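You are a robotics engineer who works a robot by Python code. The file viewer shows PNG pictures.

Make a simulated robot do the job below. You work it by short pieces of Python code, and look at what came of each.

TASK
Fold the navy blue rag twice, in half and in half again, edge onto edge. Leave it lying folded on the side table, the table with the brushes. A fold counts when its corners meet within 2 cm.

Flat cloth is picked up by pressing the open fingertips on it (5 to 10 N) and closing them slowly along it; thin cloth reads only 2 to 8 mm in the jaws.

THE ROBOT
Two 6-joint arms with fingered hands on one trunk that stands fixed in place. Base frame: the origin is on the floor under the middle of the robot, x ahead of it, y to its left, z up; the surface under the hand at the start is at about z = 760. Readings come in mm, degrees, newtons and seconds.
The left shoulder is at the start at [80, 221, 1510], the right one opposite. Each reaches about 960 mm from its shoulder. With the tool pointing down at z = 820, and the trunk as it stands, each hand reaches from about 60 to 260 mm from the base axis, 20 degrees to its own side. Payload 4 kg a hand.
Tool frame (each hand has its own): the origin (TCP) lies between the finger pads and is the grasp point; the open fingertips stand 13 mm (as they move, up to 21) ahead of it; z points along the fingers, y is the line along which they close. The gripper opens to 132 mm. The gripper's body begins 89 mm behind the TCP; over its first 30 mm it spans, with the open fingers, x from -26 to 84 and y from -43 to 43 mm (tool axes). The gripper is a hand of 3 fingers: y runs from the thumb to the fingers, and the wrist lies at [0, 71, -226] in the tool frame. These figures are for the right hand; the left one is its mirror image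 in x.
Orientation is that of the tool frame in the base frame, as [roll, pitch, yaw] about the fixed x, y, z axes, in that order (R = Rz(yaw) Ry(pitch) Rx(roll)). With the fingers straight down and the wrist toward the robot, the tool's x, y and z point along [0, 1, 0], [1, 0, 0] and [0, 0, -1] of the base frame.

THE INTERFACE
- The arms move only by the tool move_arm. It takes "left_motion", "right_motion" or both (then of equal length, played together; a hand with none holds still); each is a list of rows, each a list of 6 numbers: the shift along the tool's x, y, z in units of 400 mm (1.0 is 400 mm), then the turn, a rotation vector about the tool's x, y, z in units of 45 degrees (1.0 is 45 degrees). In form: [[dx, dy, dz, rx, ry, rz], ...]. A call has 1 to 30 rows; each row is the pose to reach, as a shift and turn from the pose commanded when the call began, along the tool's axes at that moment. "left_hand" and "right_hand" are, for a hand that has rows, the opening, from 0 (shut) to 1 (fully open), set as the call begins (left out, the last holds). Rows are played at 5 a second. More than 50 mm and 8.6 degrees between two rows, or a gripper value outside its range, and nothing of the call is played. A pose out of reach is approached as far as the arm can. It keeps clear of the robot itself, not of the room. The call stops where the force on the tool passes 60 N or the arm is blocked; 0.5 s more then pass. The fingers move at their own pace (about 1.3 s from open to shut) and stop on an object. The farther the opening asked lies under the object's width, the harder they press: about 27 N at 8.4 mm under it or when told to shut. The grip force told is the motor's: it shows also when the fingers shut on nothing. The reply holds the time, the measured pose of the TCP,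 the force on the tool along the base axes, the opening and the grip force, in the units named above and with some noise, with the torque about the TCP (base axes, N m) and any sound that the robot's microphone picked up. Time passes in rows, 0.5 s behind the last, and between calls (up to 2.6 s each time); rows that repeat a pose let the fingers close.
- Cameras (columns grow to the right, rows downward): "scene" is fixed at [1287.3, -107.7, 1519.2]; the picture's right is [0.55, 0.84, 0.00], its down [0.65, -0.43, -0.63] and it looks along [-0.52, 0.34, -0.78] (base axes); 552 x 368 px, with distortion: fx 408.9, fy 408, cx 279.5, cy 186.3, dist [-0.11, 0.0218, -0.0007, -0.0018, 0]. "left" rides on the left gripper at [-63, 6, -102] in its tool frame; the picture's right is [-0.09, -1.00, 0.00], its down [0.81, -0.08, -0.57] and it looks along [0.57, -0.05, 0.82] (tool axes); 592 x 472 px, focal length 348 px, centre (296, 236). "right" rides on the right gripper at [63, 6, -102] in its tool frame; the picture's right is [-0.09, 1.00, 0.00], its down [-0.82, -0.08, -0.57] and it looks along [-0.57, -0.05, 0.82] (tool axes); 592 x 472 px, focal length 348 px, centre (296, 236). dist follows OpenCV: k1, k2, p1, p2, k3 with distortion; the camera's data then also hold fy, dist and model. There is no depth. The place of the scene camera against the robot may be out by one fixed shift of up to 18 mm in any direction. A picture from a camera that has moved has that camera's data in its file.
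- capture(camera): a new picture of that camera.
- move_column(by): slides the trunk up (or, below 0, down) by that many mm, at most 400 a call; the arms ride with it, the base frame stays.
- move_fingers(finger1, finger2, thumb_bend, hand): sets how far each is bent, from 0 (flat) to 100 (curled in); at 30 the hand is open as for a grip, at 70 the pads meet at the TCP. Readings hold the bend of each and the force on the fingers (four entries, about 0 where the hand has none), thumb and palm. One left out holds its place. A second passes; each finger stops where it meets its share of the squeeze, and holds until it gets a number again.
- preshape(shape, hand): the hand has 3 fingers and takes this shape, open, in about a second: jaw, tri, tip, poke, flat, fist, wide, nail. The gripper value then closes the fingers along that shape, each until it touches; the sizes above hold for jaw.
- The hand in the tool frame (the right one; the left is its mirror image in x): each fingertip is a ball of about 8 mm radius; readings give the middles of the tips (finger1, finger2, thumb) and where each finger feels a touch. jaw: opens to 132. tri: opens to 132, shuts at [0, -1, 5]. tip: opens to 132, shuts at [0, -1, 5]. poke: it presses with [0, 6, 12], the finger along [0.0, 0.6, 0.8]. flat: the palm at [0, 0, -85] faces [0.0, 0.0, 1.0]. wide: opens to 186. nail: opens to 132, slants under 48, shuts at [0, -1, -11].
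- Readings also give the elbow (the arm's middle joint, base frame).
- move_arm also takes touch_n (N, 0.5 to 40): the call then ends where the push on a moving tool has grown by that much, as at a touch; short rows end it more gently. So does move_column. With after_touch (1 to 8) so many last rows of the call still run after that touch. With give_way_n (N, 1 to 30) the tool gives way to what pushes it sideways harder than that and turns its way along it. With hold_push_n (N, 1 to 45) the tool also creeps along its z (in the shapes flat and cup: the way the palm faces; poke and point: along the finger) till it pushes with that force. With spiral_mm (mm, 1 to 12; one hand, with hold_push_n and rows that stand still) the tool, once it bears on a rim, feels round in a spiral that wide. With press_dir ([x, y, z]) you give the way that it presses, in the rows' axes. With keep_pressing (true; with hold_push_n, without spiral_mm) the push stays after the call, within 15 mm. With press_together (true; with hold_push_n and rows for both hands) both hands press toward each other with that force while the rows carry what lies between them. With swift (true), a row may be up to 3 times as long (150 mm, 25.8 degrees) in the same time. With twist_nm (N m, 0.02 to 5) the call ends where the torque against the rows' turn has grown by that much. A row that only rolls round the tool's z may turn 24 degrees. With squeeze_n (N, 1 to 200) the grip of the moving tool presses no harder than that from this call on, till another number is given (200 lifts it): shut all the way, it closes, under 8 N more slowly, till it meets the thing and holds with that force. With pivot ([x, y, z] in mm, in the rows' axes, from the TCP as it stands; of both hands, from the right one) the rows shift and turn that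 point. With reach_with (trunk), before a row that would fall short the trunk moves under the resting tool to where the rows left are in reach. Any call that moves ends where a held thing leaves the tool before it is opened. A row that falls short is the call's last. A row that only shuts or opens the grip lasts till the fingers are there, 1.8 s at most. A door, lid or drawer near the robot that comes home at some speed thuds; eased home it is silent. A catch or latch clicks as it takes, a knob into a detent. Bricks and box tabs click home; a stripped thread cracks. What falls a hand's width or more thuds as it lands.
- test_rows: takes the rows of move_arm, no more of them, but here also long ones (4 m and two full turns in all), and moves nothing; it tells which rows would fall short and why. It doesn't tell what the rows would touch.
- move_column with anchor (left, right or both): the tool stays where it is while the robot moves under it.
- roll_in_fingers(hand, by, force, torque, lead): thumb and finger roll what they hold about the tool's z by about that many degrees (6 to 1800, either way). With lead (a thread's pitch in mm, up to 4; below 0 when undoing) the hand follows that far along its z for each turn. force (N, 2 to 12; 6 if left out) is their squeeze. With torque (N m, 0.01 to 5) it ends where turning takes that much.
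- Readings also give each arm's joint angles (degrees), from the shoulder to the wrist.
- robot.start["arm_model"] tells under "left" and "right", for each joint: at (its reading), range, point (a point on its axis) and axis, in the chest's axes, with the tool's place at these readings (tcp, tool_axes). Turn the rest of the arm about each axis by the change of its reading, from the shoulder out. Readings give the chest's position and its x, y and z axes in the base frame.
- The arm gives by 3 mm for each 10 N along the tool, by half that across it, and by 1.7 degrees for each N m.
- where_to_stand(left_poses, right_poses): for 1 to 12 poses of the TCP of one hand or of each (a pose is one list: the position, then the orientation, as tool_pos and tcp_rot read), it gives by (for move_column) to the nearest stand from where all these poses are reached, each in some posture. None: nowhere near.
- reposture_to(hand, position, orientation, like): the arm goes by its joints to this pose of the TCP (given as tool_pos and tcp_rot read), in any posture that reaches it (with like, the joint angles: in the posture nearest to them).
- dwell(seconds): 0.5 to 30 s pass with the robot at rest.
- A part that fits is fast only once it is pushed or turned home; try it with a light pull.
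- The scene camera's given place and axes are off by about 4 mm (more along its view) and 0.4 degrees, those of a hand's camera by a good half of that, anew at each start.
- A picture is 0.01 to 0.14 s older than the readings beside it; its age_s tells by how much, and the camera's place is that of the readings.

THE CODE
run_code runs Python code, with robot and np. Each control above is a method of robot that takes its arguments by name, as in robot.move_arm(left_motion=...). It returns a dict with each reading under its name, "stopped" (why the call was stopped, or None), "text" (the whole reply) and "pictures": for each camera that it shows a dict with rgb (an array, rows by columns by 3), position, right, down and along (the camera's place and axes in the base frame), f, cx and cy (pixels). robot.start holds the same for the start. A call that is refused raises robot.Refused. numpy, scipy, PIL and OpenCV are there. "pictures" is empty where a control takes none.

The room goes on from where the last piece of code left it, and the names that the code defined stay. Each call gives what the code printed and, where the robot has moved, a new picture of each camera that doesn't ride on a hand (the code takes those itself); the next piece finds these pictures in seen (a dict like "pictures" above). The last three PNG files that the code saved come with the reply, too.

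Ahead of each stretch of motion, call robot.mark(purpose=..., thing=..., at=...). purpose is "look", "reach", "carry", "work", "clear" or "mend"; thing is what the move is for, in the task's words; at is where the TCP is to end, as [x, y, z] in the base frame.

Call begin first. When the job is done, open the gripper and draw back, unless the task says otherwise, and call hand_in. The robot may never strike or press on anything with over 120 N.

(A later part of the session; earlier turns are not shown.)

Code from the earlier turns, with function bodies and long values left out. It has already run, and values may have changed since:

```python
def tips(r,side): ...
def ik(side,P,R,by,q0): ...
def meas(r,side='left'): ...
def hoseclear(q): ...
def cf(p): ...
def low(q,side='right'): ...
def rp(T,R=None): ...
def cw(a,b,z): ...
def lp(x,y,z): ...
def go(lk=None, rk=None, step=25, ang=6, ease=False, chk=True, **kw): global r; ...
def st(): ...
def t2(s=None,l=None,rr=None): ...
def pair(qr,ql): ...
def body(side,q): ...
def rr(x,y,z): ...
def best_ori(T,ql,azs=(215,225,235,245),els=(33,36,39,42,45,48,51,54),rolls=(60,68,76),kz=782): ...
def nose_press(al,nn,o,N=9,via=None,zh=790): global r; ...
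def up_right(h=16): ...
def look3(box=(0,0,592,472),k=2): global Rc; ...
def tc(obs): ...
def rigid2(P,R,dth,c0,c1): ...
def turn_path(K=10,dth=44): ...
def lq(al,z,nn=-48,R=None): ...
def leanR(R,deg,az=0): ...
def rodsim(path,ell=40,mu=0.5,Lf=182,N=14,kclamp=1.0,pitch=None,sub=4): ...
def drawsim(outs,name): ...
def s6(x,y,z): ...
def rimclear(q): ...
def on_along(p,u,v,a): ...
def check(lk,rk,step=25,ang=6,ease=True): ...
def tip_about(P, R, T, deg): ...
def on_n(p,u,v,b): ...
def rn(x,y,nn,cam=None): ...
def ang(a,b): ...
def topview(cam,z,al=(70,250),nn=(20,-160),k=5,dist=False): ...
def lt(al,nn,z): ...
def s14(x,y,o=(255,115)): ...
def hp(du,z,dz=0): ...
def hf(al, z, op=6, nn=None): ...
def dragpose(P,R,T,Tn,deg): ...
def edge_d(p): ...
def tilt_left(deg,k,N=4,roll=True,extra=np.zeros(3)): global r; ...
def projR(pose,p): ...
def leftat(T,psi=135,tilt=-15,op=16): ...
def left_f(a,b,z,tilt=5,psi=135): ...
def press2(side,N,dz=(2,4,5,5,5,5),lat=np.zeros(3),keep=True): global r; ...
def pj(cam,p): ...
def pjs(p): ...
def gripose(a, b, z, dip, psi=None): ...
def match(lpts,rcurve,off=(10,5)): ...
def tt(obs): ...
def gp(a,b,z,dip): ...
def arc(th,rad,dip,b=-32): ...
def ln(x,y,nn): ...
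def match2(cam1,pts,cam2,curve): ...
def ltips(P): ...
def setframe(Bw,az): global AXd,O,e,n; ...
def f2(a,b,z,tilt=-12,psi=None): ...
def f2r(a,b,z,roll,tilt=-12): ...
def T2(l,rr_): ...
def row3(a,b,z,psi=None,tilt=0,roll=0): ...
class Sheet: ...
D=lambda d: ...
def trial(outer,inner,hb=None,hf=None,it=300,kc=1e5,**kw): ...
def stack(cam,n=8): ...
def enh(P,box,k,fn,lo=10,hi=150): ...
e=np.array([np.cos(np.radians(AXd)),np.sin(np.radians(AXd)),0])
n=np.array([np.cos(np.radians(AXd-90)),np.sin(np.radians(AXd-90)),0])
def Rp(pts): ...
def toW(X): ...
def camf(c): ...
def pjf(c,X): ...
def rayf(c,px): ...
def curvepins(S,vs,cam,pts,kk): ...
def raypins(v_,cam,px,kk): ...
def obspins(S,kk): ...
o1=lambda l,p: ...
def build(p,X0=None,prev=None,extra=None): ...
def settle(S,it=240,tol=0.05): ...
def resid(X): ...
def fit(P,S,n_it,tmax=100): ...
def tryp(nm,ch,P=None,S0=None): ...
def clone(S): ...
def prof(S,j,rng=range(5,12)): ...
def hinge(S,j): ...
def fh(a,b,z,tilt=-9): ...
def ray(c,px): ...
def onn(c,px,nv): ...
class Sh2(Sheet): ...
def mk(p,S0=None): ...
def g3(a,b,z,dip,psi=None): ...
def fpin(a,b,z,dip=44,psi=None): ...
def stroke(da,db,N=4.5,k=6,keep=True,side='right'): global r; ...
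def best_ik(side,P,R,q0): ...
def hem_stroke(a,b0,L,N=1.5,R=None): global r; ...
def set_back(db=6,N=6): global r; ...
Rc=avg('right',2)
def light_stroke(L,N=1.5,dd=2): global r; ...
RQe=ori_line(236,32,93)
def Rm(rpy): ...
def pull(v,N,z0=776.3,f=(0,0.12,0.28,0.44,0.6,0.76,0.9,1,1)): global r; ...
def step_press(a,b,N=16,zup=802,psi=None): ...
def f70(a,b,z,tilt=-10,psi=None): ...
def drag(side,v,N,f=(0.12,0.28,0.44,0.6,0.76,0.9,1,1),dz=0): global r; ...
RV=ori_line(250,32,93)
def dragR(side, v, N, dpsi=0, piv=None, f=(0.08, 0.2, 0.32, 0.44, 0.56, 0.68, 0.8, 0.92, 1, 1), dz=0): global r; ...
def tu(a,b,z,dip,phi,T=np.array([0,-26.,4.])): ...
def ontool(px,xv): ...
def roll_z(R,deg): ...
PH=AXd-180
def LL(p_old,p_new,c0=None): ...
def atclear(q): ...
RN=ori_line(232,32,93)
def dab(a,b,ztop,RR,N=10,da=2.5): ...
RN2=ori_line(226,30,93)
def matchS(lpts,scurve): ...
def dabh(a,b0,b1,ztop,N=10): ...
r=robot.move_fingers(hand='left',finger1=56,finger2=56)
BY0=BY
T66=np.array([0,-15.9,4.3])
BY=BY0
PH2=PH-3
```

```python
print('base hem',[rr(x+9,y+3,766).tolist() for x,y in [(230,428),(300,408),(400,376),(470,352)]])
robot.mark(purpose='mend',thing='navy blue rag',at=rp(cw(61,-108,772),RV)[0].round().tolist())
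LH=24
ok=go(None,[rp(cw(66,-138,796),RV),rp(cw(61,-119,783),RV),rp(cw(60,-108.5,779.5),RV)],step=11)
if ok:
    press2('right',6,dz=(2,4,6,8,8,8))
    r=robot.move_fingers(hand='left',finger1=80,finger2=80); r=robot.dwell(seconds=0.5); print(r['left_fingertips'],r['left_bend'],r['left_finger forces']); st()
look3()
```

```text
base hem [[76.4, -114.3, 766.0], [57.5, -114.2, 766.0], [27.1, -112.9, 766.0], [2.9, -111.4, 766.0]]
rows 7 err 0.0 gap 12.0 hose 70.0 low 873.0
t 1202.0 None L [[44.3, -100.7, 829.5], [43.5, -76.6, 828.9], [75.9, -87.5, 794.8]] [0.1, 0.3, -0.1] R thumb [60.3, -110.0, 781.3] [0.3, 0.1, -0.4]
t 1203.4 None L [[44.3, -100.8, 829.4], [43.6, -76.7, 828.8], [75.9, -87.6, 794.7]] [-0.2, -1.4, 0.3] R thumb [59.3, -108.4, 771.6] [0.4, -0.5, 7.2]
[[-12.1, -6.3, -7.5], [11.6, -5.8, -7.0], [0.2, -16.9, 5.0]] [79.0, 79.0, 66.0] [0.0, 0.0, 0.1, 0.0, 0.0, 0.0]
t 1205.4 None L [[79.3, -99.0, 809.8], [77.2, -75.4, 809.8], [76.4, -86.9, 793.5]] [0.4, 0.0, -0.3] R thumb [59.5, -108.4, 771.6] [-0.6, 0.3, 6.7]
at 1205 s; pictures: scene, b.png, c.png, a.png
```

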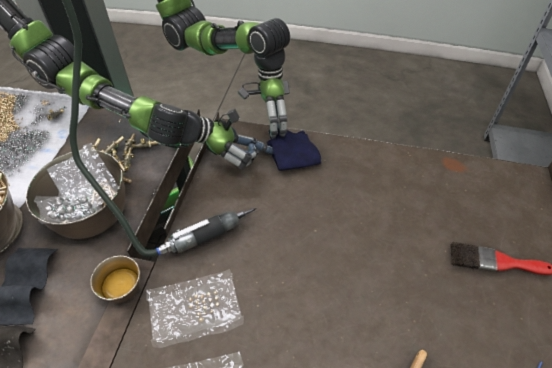

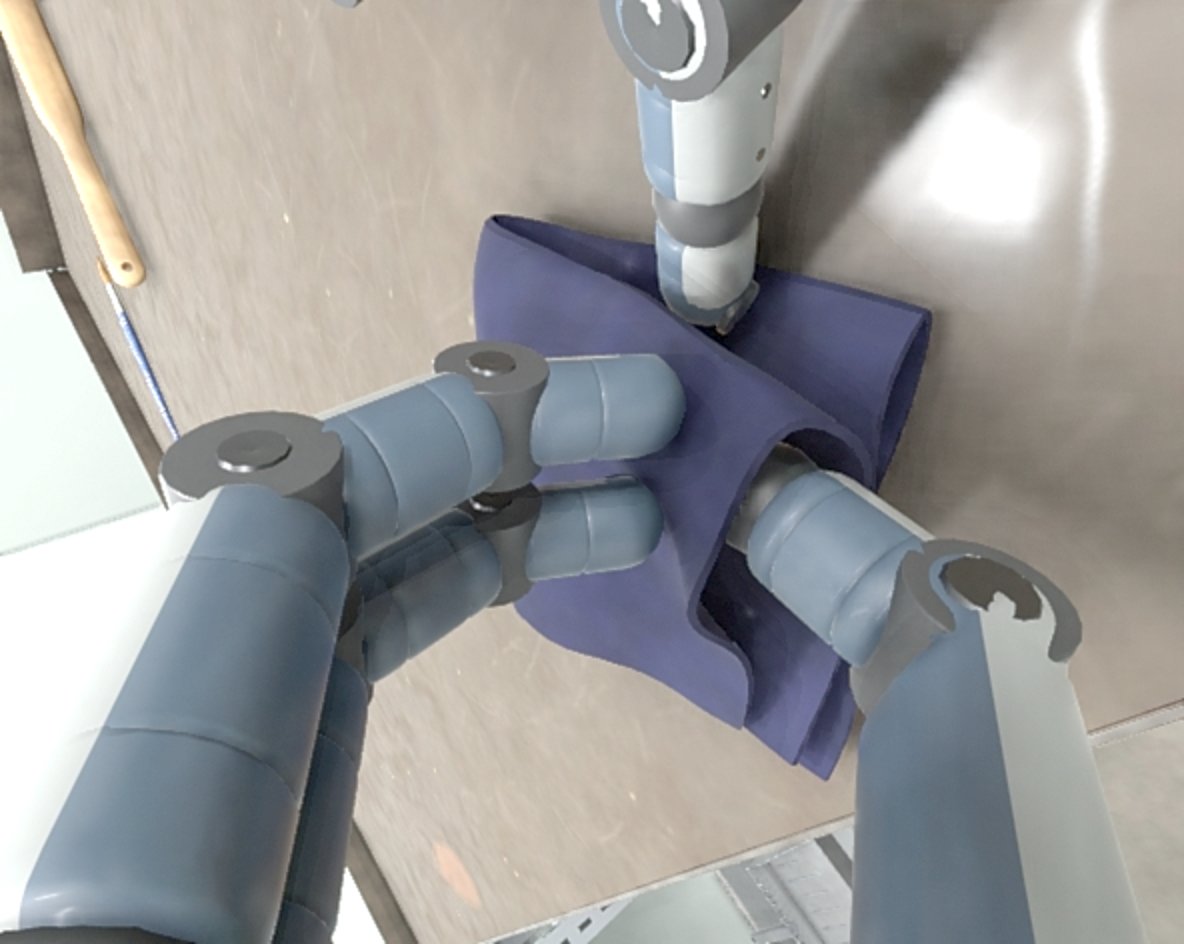

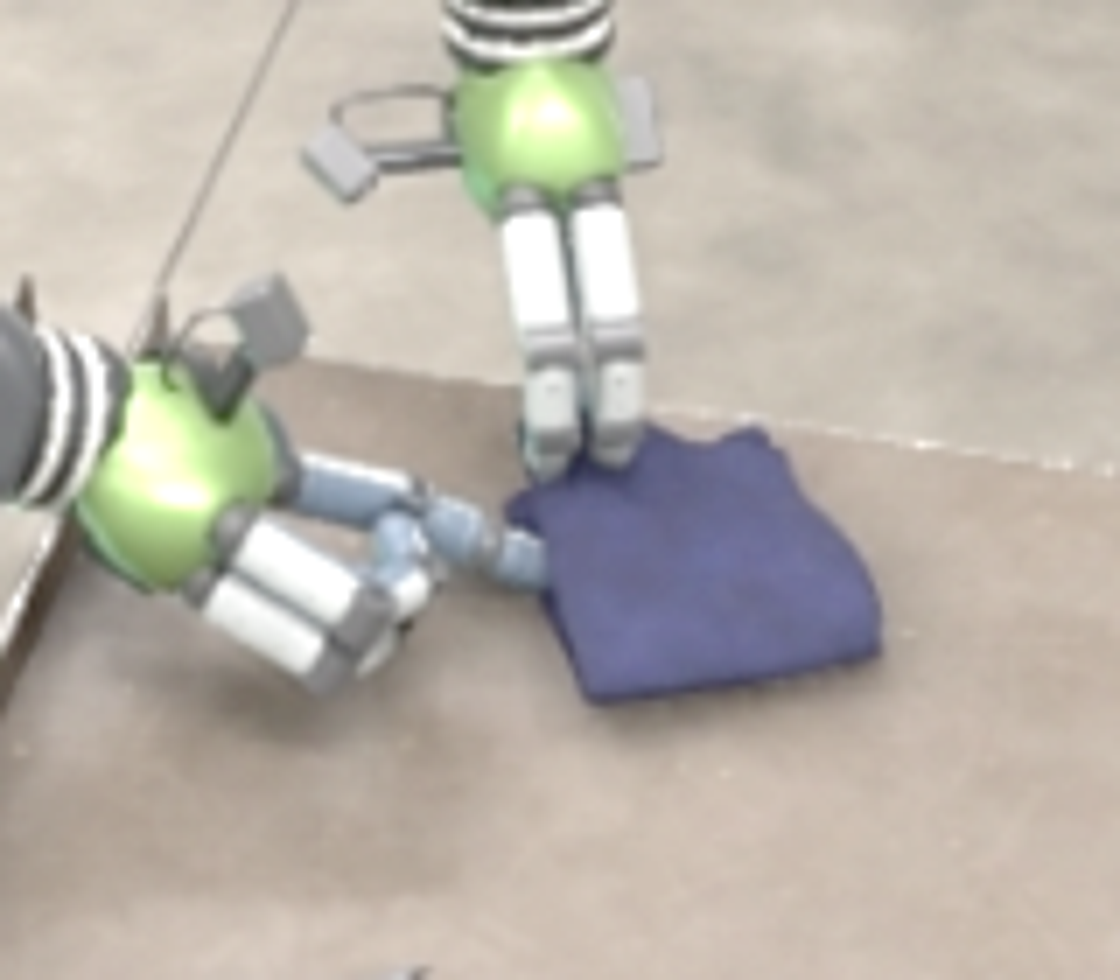

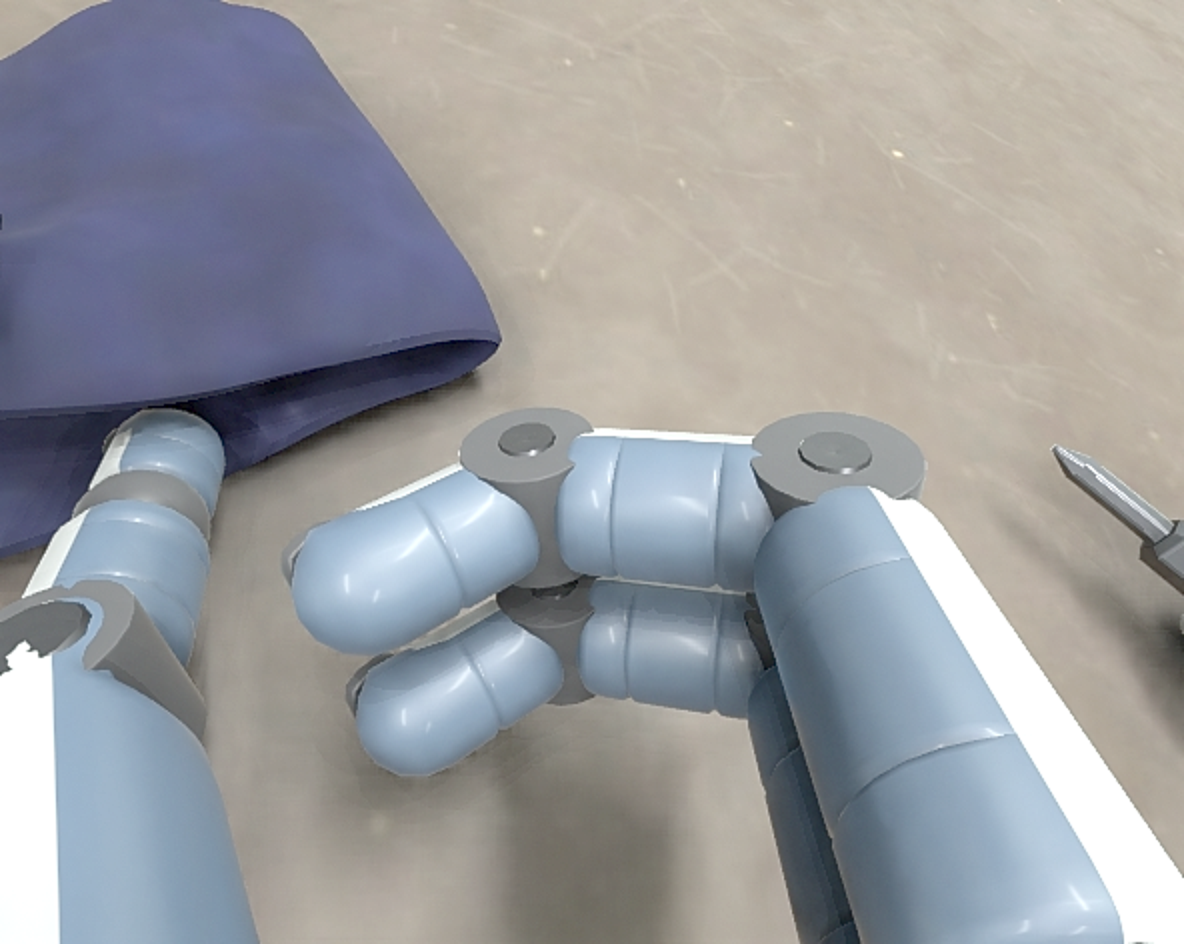

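```python
print('C',t2(s=(760,428),l=(742,728)),'NL',t2(s=(507,508),l=(928,312)),lp(928,312,768),'J',T2((492,217),(499,343)))
print('A',lp(828,779,771),'D',lp(796,766,777),'NR',[lp(815,425,z).tolist() for z in (790,795,800)])
```

```text
C ([97.4, -15.2, 784.1], 2.2) NL ([99.8, -110.6, 763.7], 0.8) [ 101.5 -112.7  768. ] J ([-6.5, -106.4, 775.6], [0.7, 0.7])
A [114.2  -6.7 771. ] D [108.6 -10.8 777. ] NR [[98.6, -98.1, 790.0], [101.1, -100.8, 795.0], [103.5, -103.6, 800.0]]
at 1205 s; pictures: none, as the robot has not moved
```

```python
P,R=meas(r,'left'); Pt=P+e*20-n*2+np.array([0,0,-4.])
robot.mark(purpose='work',thing='navy blue rag',at=Pt.round().tolist())
go([(Pt,R)],None,step=3.5,chk=False)
look3()
```

```text
t 1207.3 None L [[99.2, -103.2, 805.3], [97.2, -79.6, 805.4], [96.3, -91.1, 789.1]] [0.0, 0.7, -0.5] R thumb [59.4, -108.2, 771.7] [-0.5, 0.3, 6.9]
at 1207 s; pictures: scene, b.png, c.png, a.png
```

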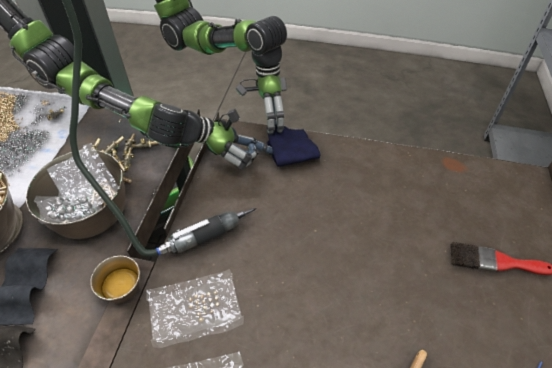

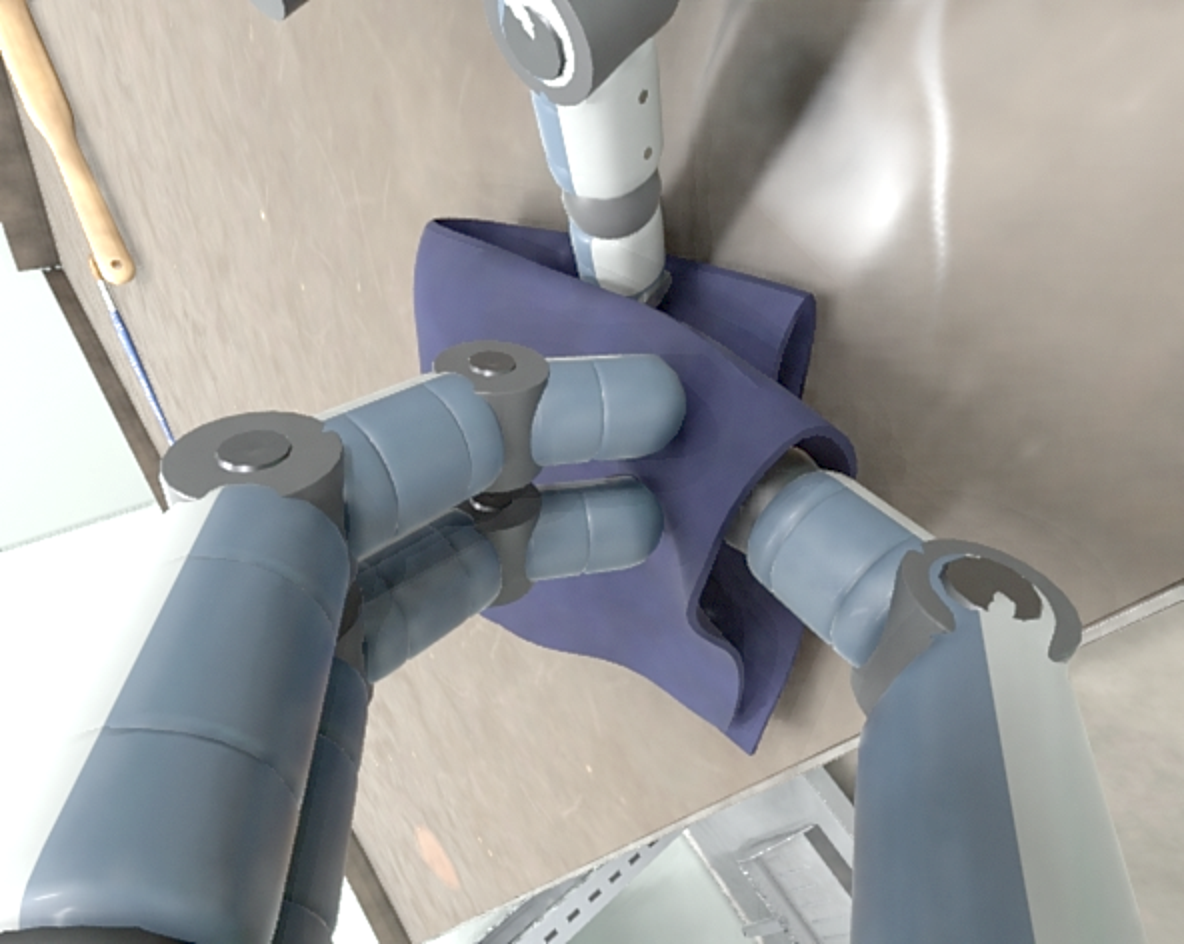

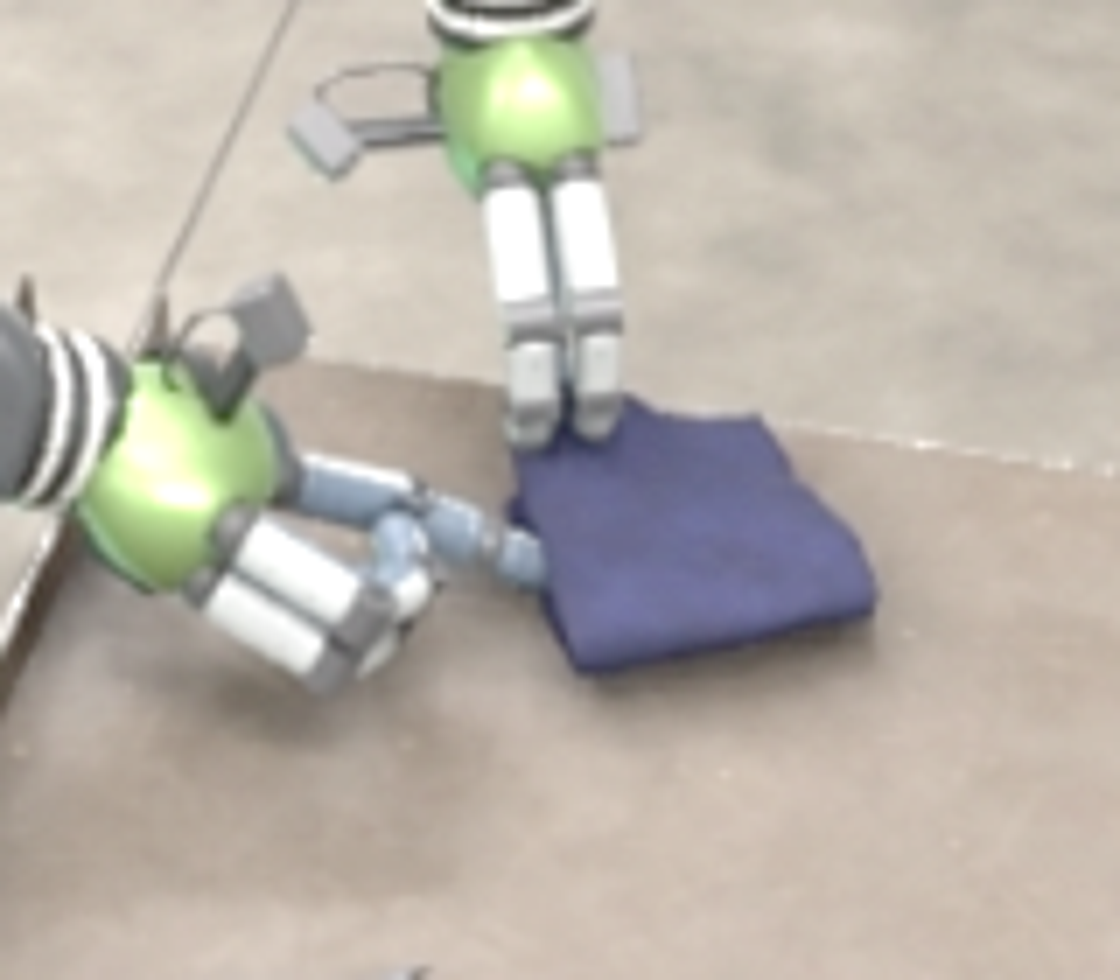

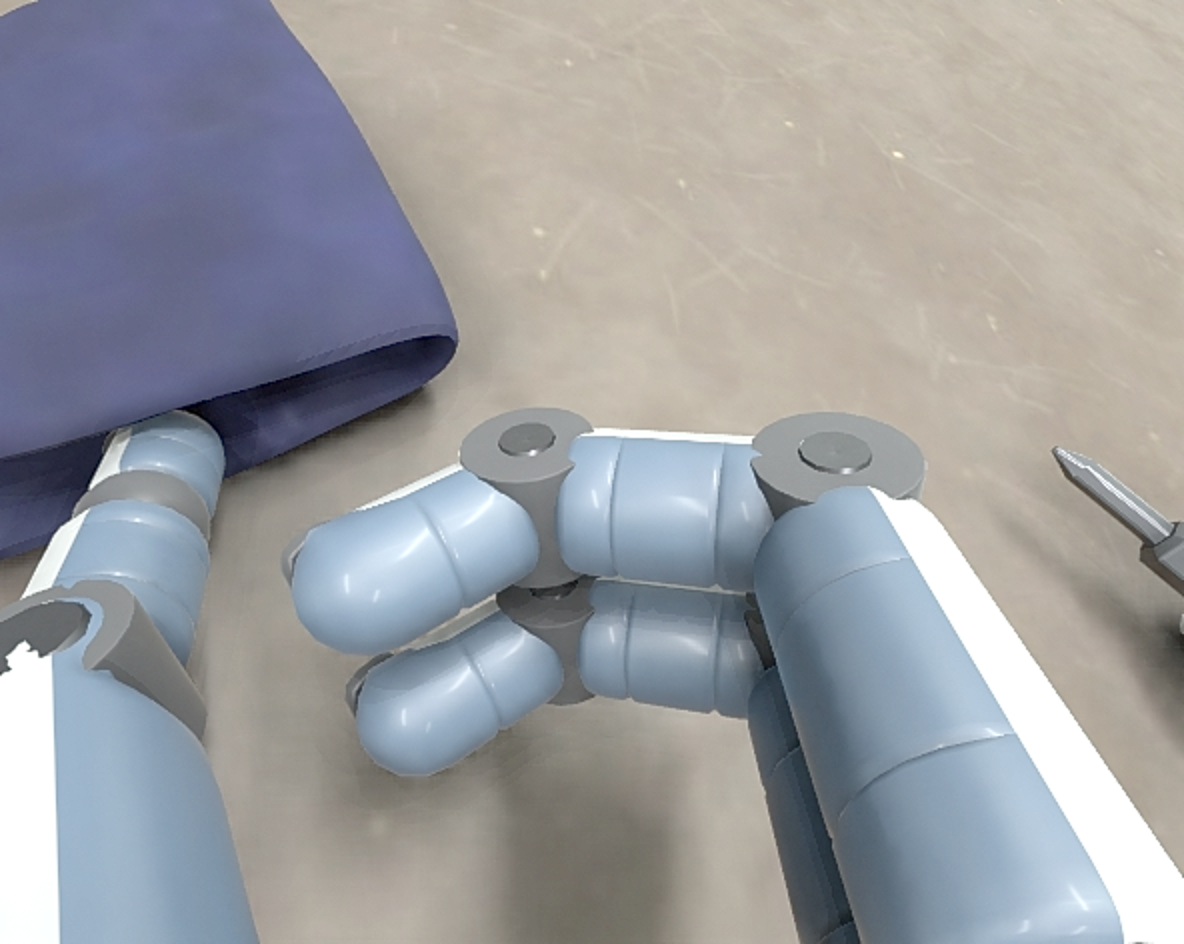

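```python
print('D',lp(752,754,775),'C',lp(730,730,779),'J',T2((433,222),(456,342)))
P,R=meas(r,'left')
robot.mark(purpose='work',thing='navy blue rag',at=(P+np.array([0,0,-16.])).round().tolist())
go([(P+np.array([0,0,-7.])+e*0.5,R)],None,step=4,chk=False)
press2('left',5,dz=(2,4,6,8,8,8))
T0=tips(r,'right')[2]; LH=12
ks=[rp(T0+np.array([0,0,7.])-n*1,RV),rp(T0+np.array([0,0,12.])-n*9,RV),rp(T0+np.array([0,0,23.])-n*26,RV),rp(cw(32,-130,813),RQe),rp(cw(12,-101,818),RN)]
go(None,ks,step=14)
look3()
```

```text
D [118.6  -7.1 775. ] C [113.7 -14.3 779. ] J ([4.9, -107.2, 783.4], [1.7, 1.7])
t 1208.3 None L [[99.9, -101.9, 797.9], [97.8, -78.3, 797.9], [97.0, -89.8, 781.6]] [0.4, -0.4, 0.2] R thumb [59.2, -108.4, 771.4] [-1.4, 0.5, 6.0]
t 1209.7 None L [[100.5, -102.6, 788.7], [98.5, -79.0, 788.8], [97.7, -90.9, 774.2]] [-0.8, -0.5, 7.7] R thumb [59.3, -108.3, 771.4] [-0.3, -1.1, 7.0]
rows 8 err 0.0 gap 1.0 hose 69.0 low 882.0
NOT RUN [[  0.   1.  82. 900.]
 [  0.   8.  75. 895.]
 [  0.  17.  69. 891.]
 [  0.  23.  76. 884.]
 [  0.  31.  82. 882.]
 [  0.  36.  88. 885.]
 [  0.  39.  91. 893.]
 [  0.  43.  97. 907.]]
at 1210 s; pictures: scene, b.png, c.png, a.png
```

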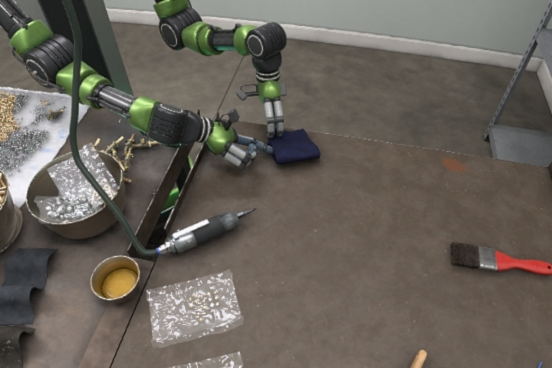

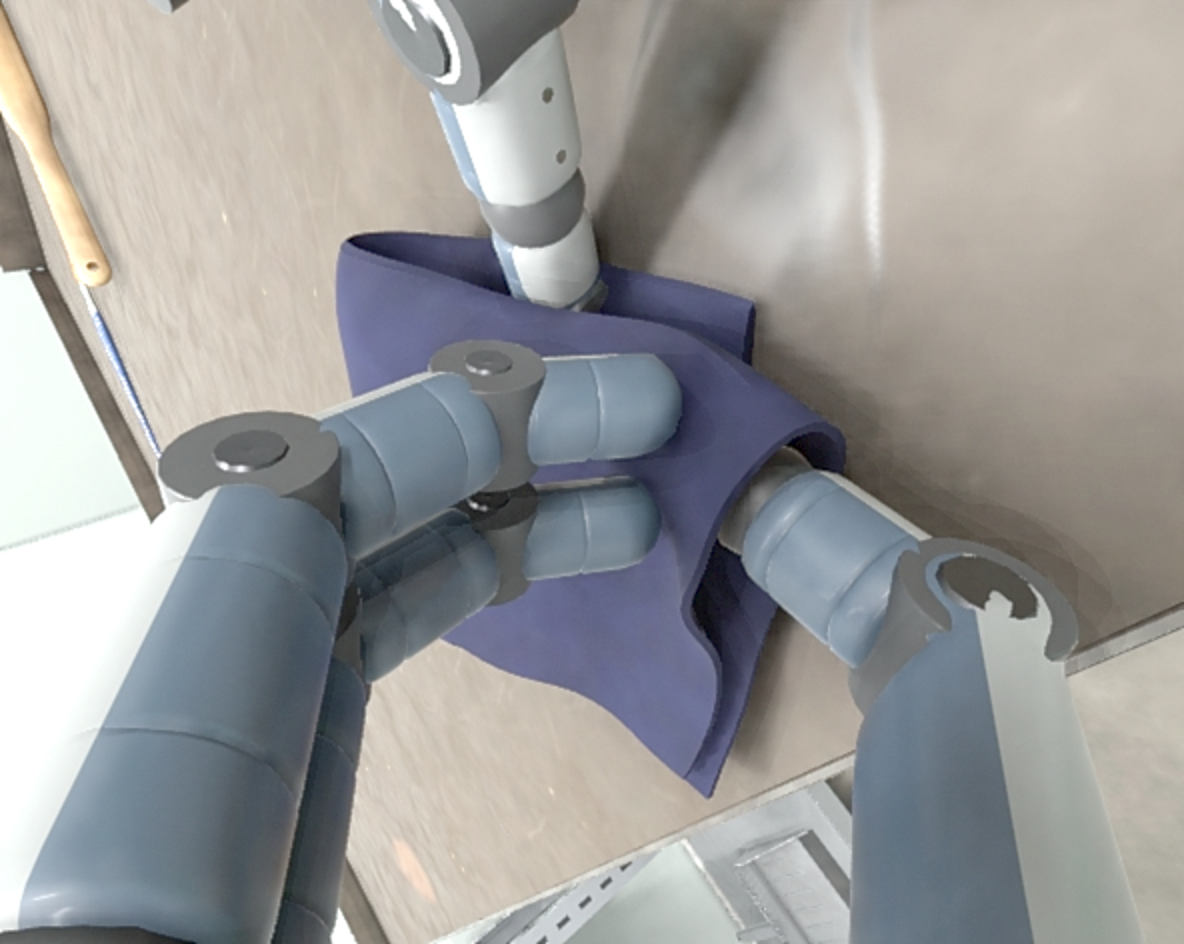

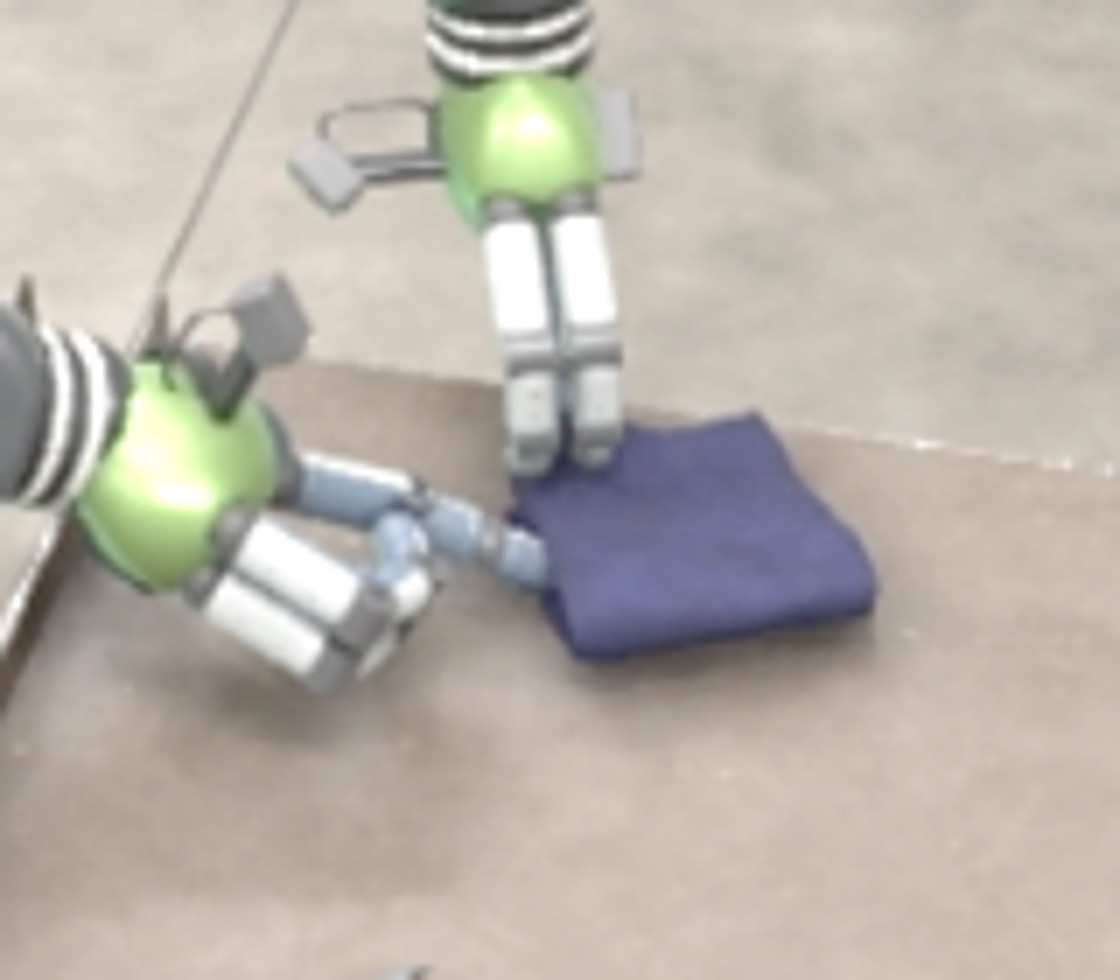

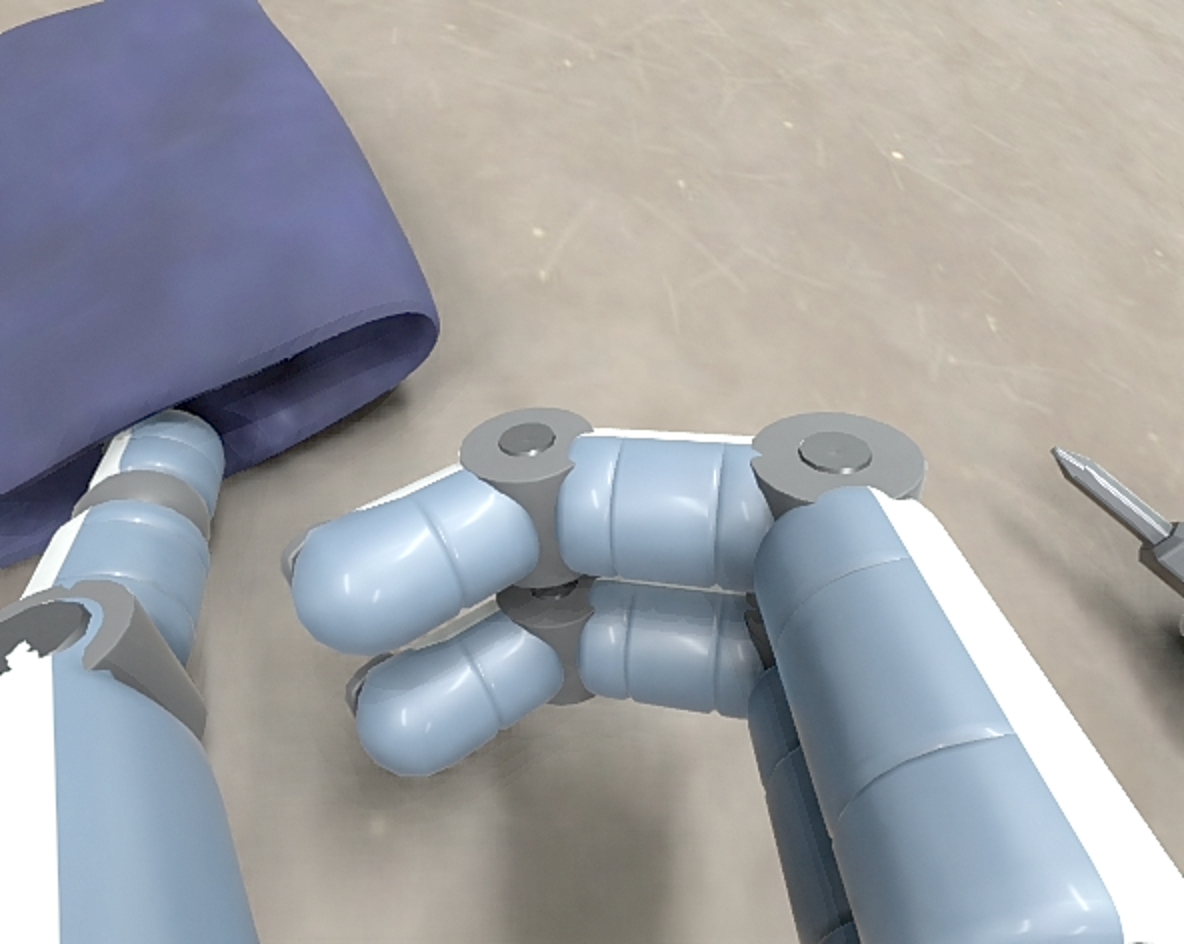

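```python
print('J',T2((343,243),(438,328)),'D',lp(710,797,775),'C',lp(686,777,779))
robot.mark(purpose='work',thing='navy blue rag',at=rp(cw(10,-99,776),RN)[0].round().tolist())
ks[-1]=rp(cw(15,-100,819),RN)
go(None,ks,step=14,chk=False)
look3()
```

```text
J ([10.3, -108.4, 792.4], [2.5, 2.5]) D [120.1  -9.  775. ] C [115.5 -15.  779. ]
t 1211.9 None L [[100.3, -102.6, 788.9], [98.3, -79.0, 789.0], [97.5, -90.8, 774.4]] [-0.4, -0.4, 5.4] R thumb [17.8, -102.5, 815.4] [0.1, 0.6, -0.4]
at 1212 s; pictures: scene, b.png, c.png, a.png
```

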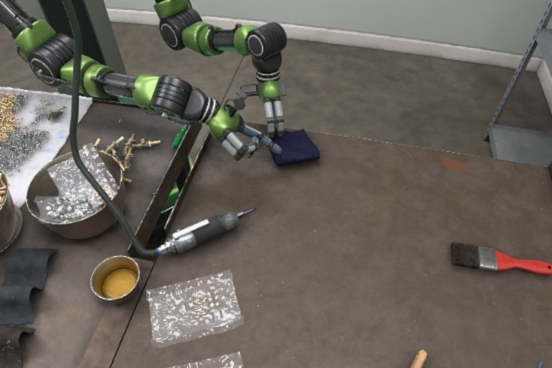

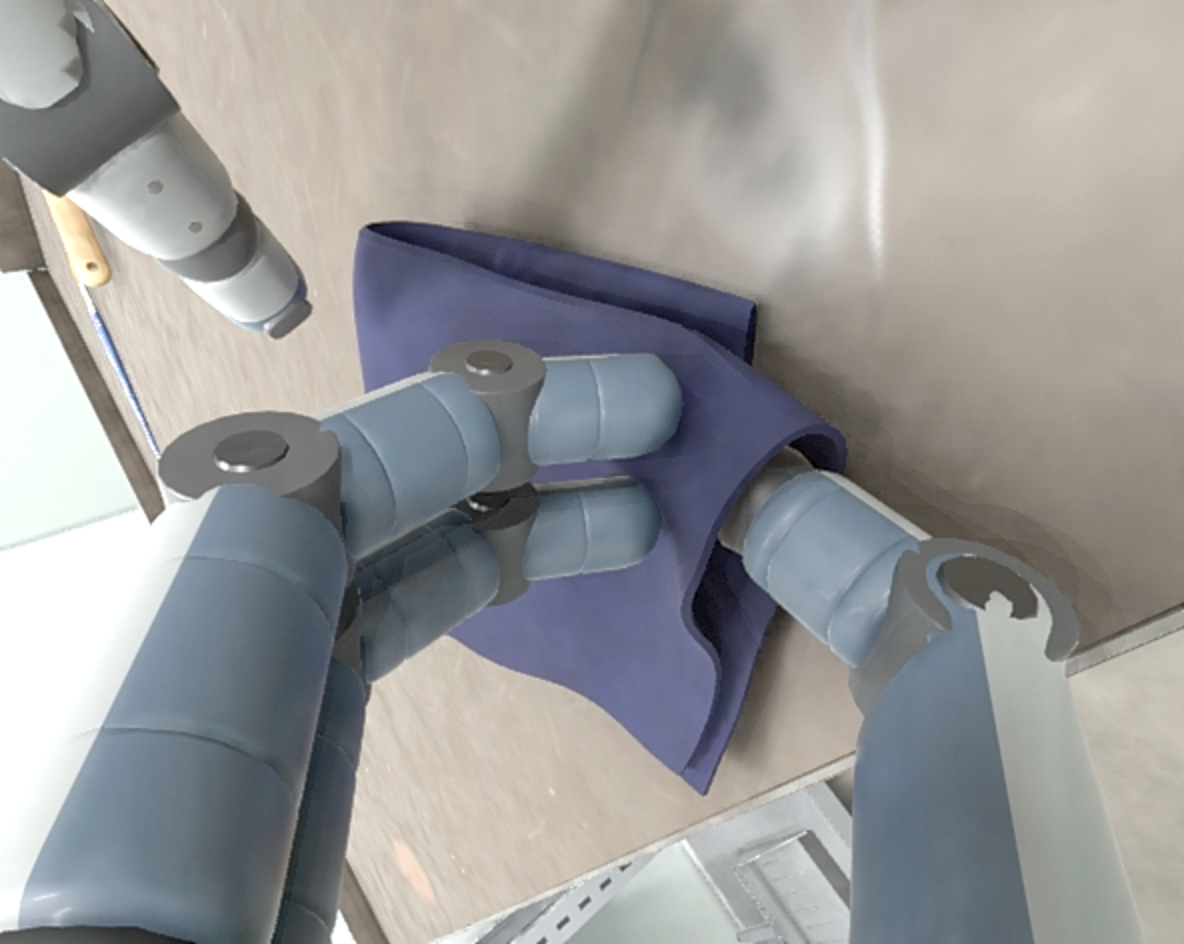

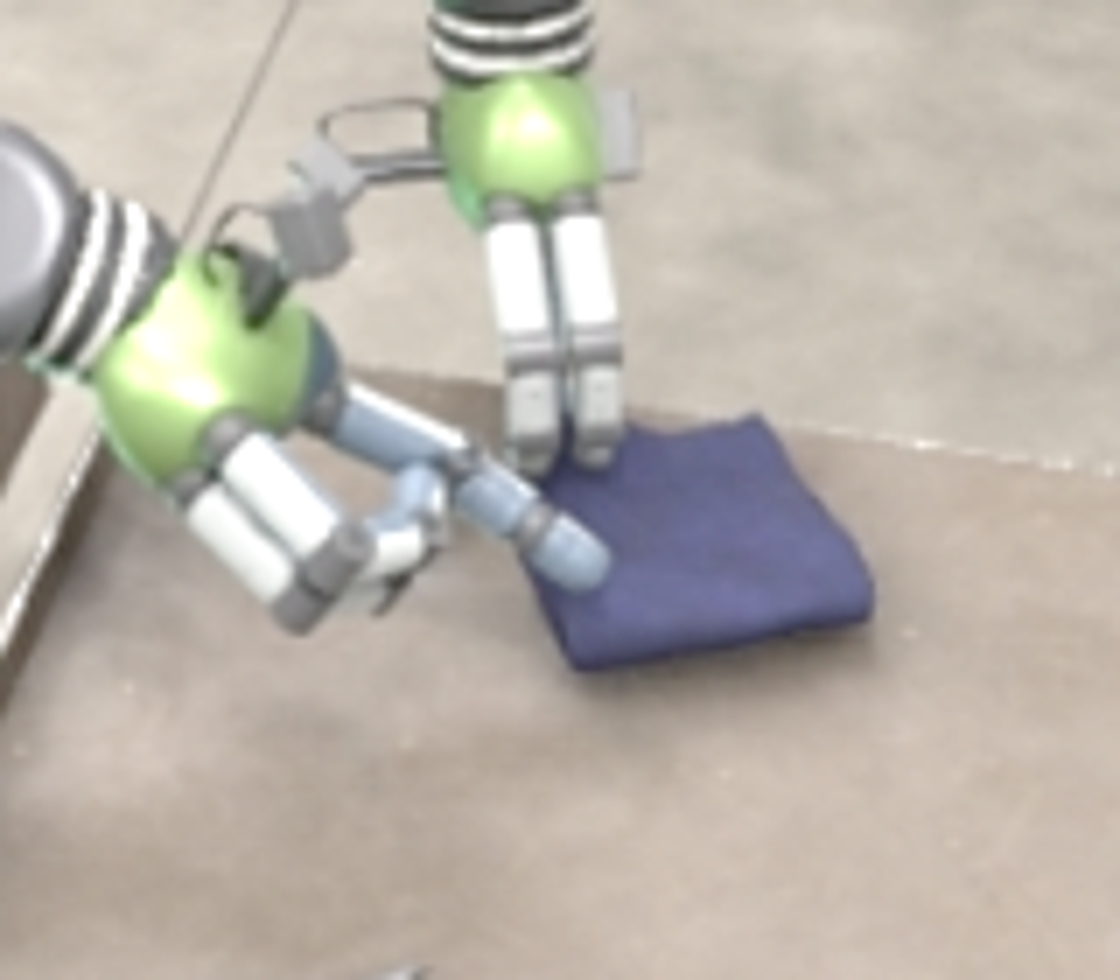

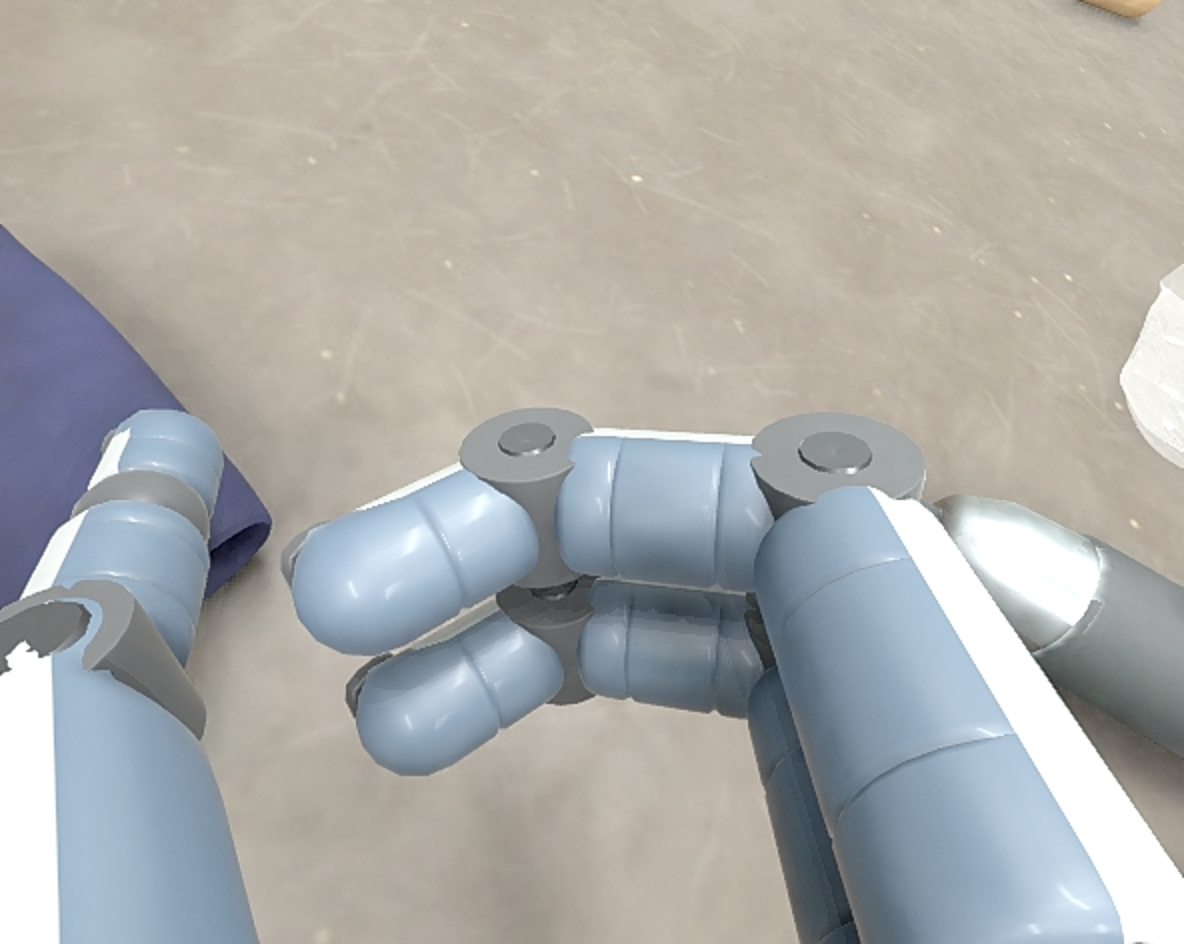

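```python
print('J',T2((361,231),(270,524)))
go(None,[rp(cw(12,-100,803),RN),rp(cw(12.5,-100,783),RN)],step=7,chk=False)
press2('right',12,dz=(2,4,6,7,7,7,7))
look3()
```

```text
J ([8.6, -109.6, 788.3], [1.8, 1.8])
t 1213.5 None L [[100.3, -102.6, 788.9], [98.3, -79.0, 789.0], [97.5, -90.8, 774.4]] [-0.5, 0.1, 5.2] R thumb [11.3, -98.8, 782.8] [-0.2, 0.1, 1.0]
t 1215.1 None L [[100.6, -102.9, 789.0], [98.6, -79.3, 789.1], [97.8, -91.1, 774.5]] [0.1, 0.3, 3.9] R thumb [11.7, -99.2, 776.8] [-1.0, -0.2, 11.7]
at 1215 s; pictures: scene, b.png, c.png, a.png
```

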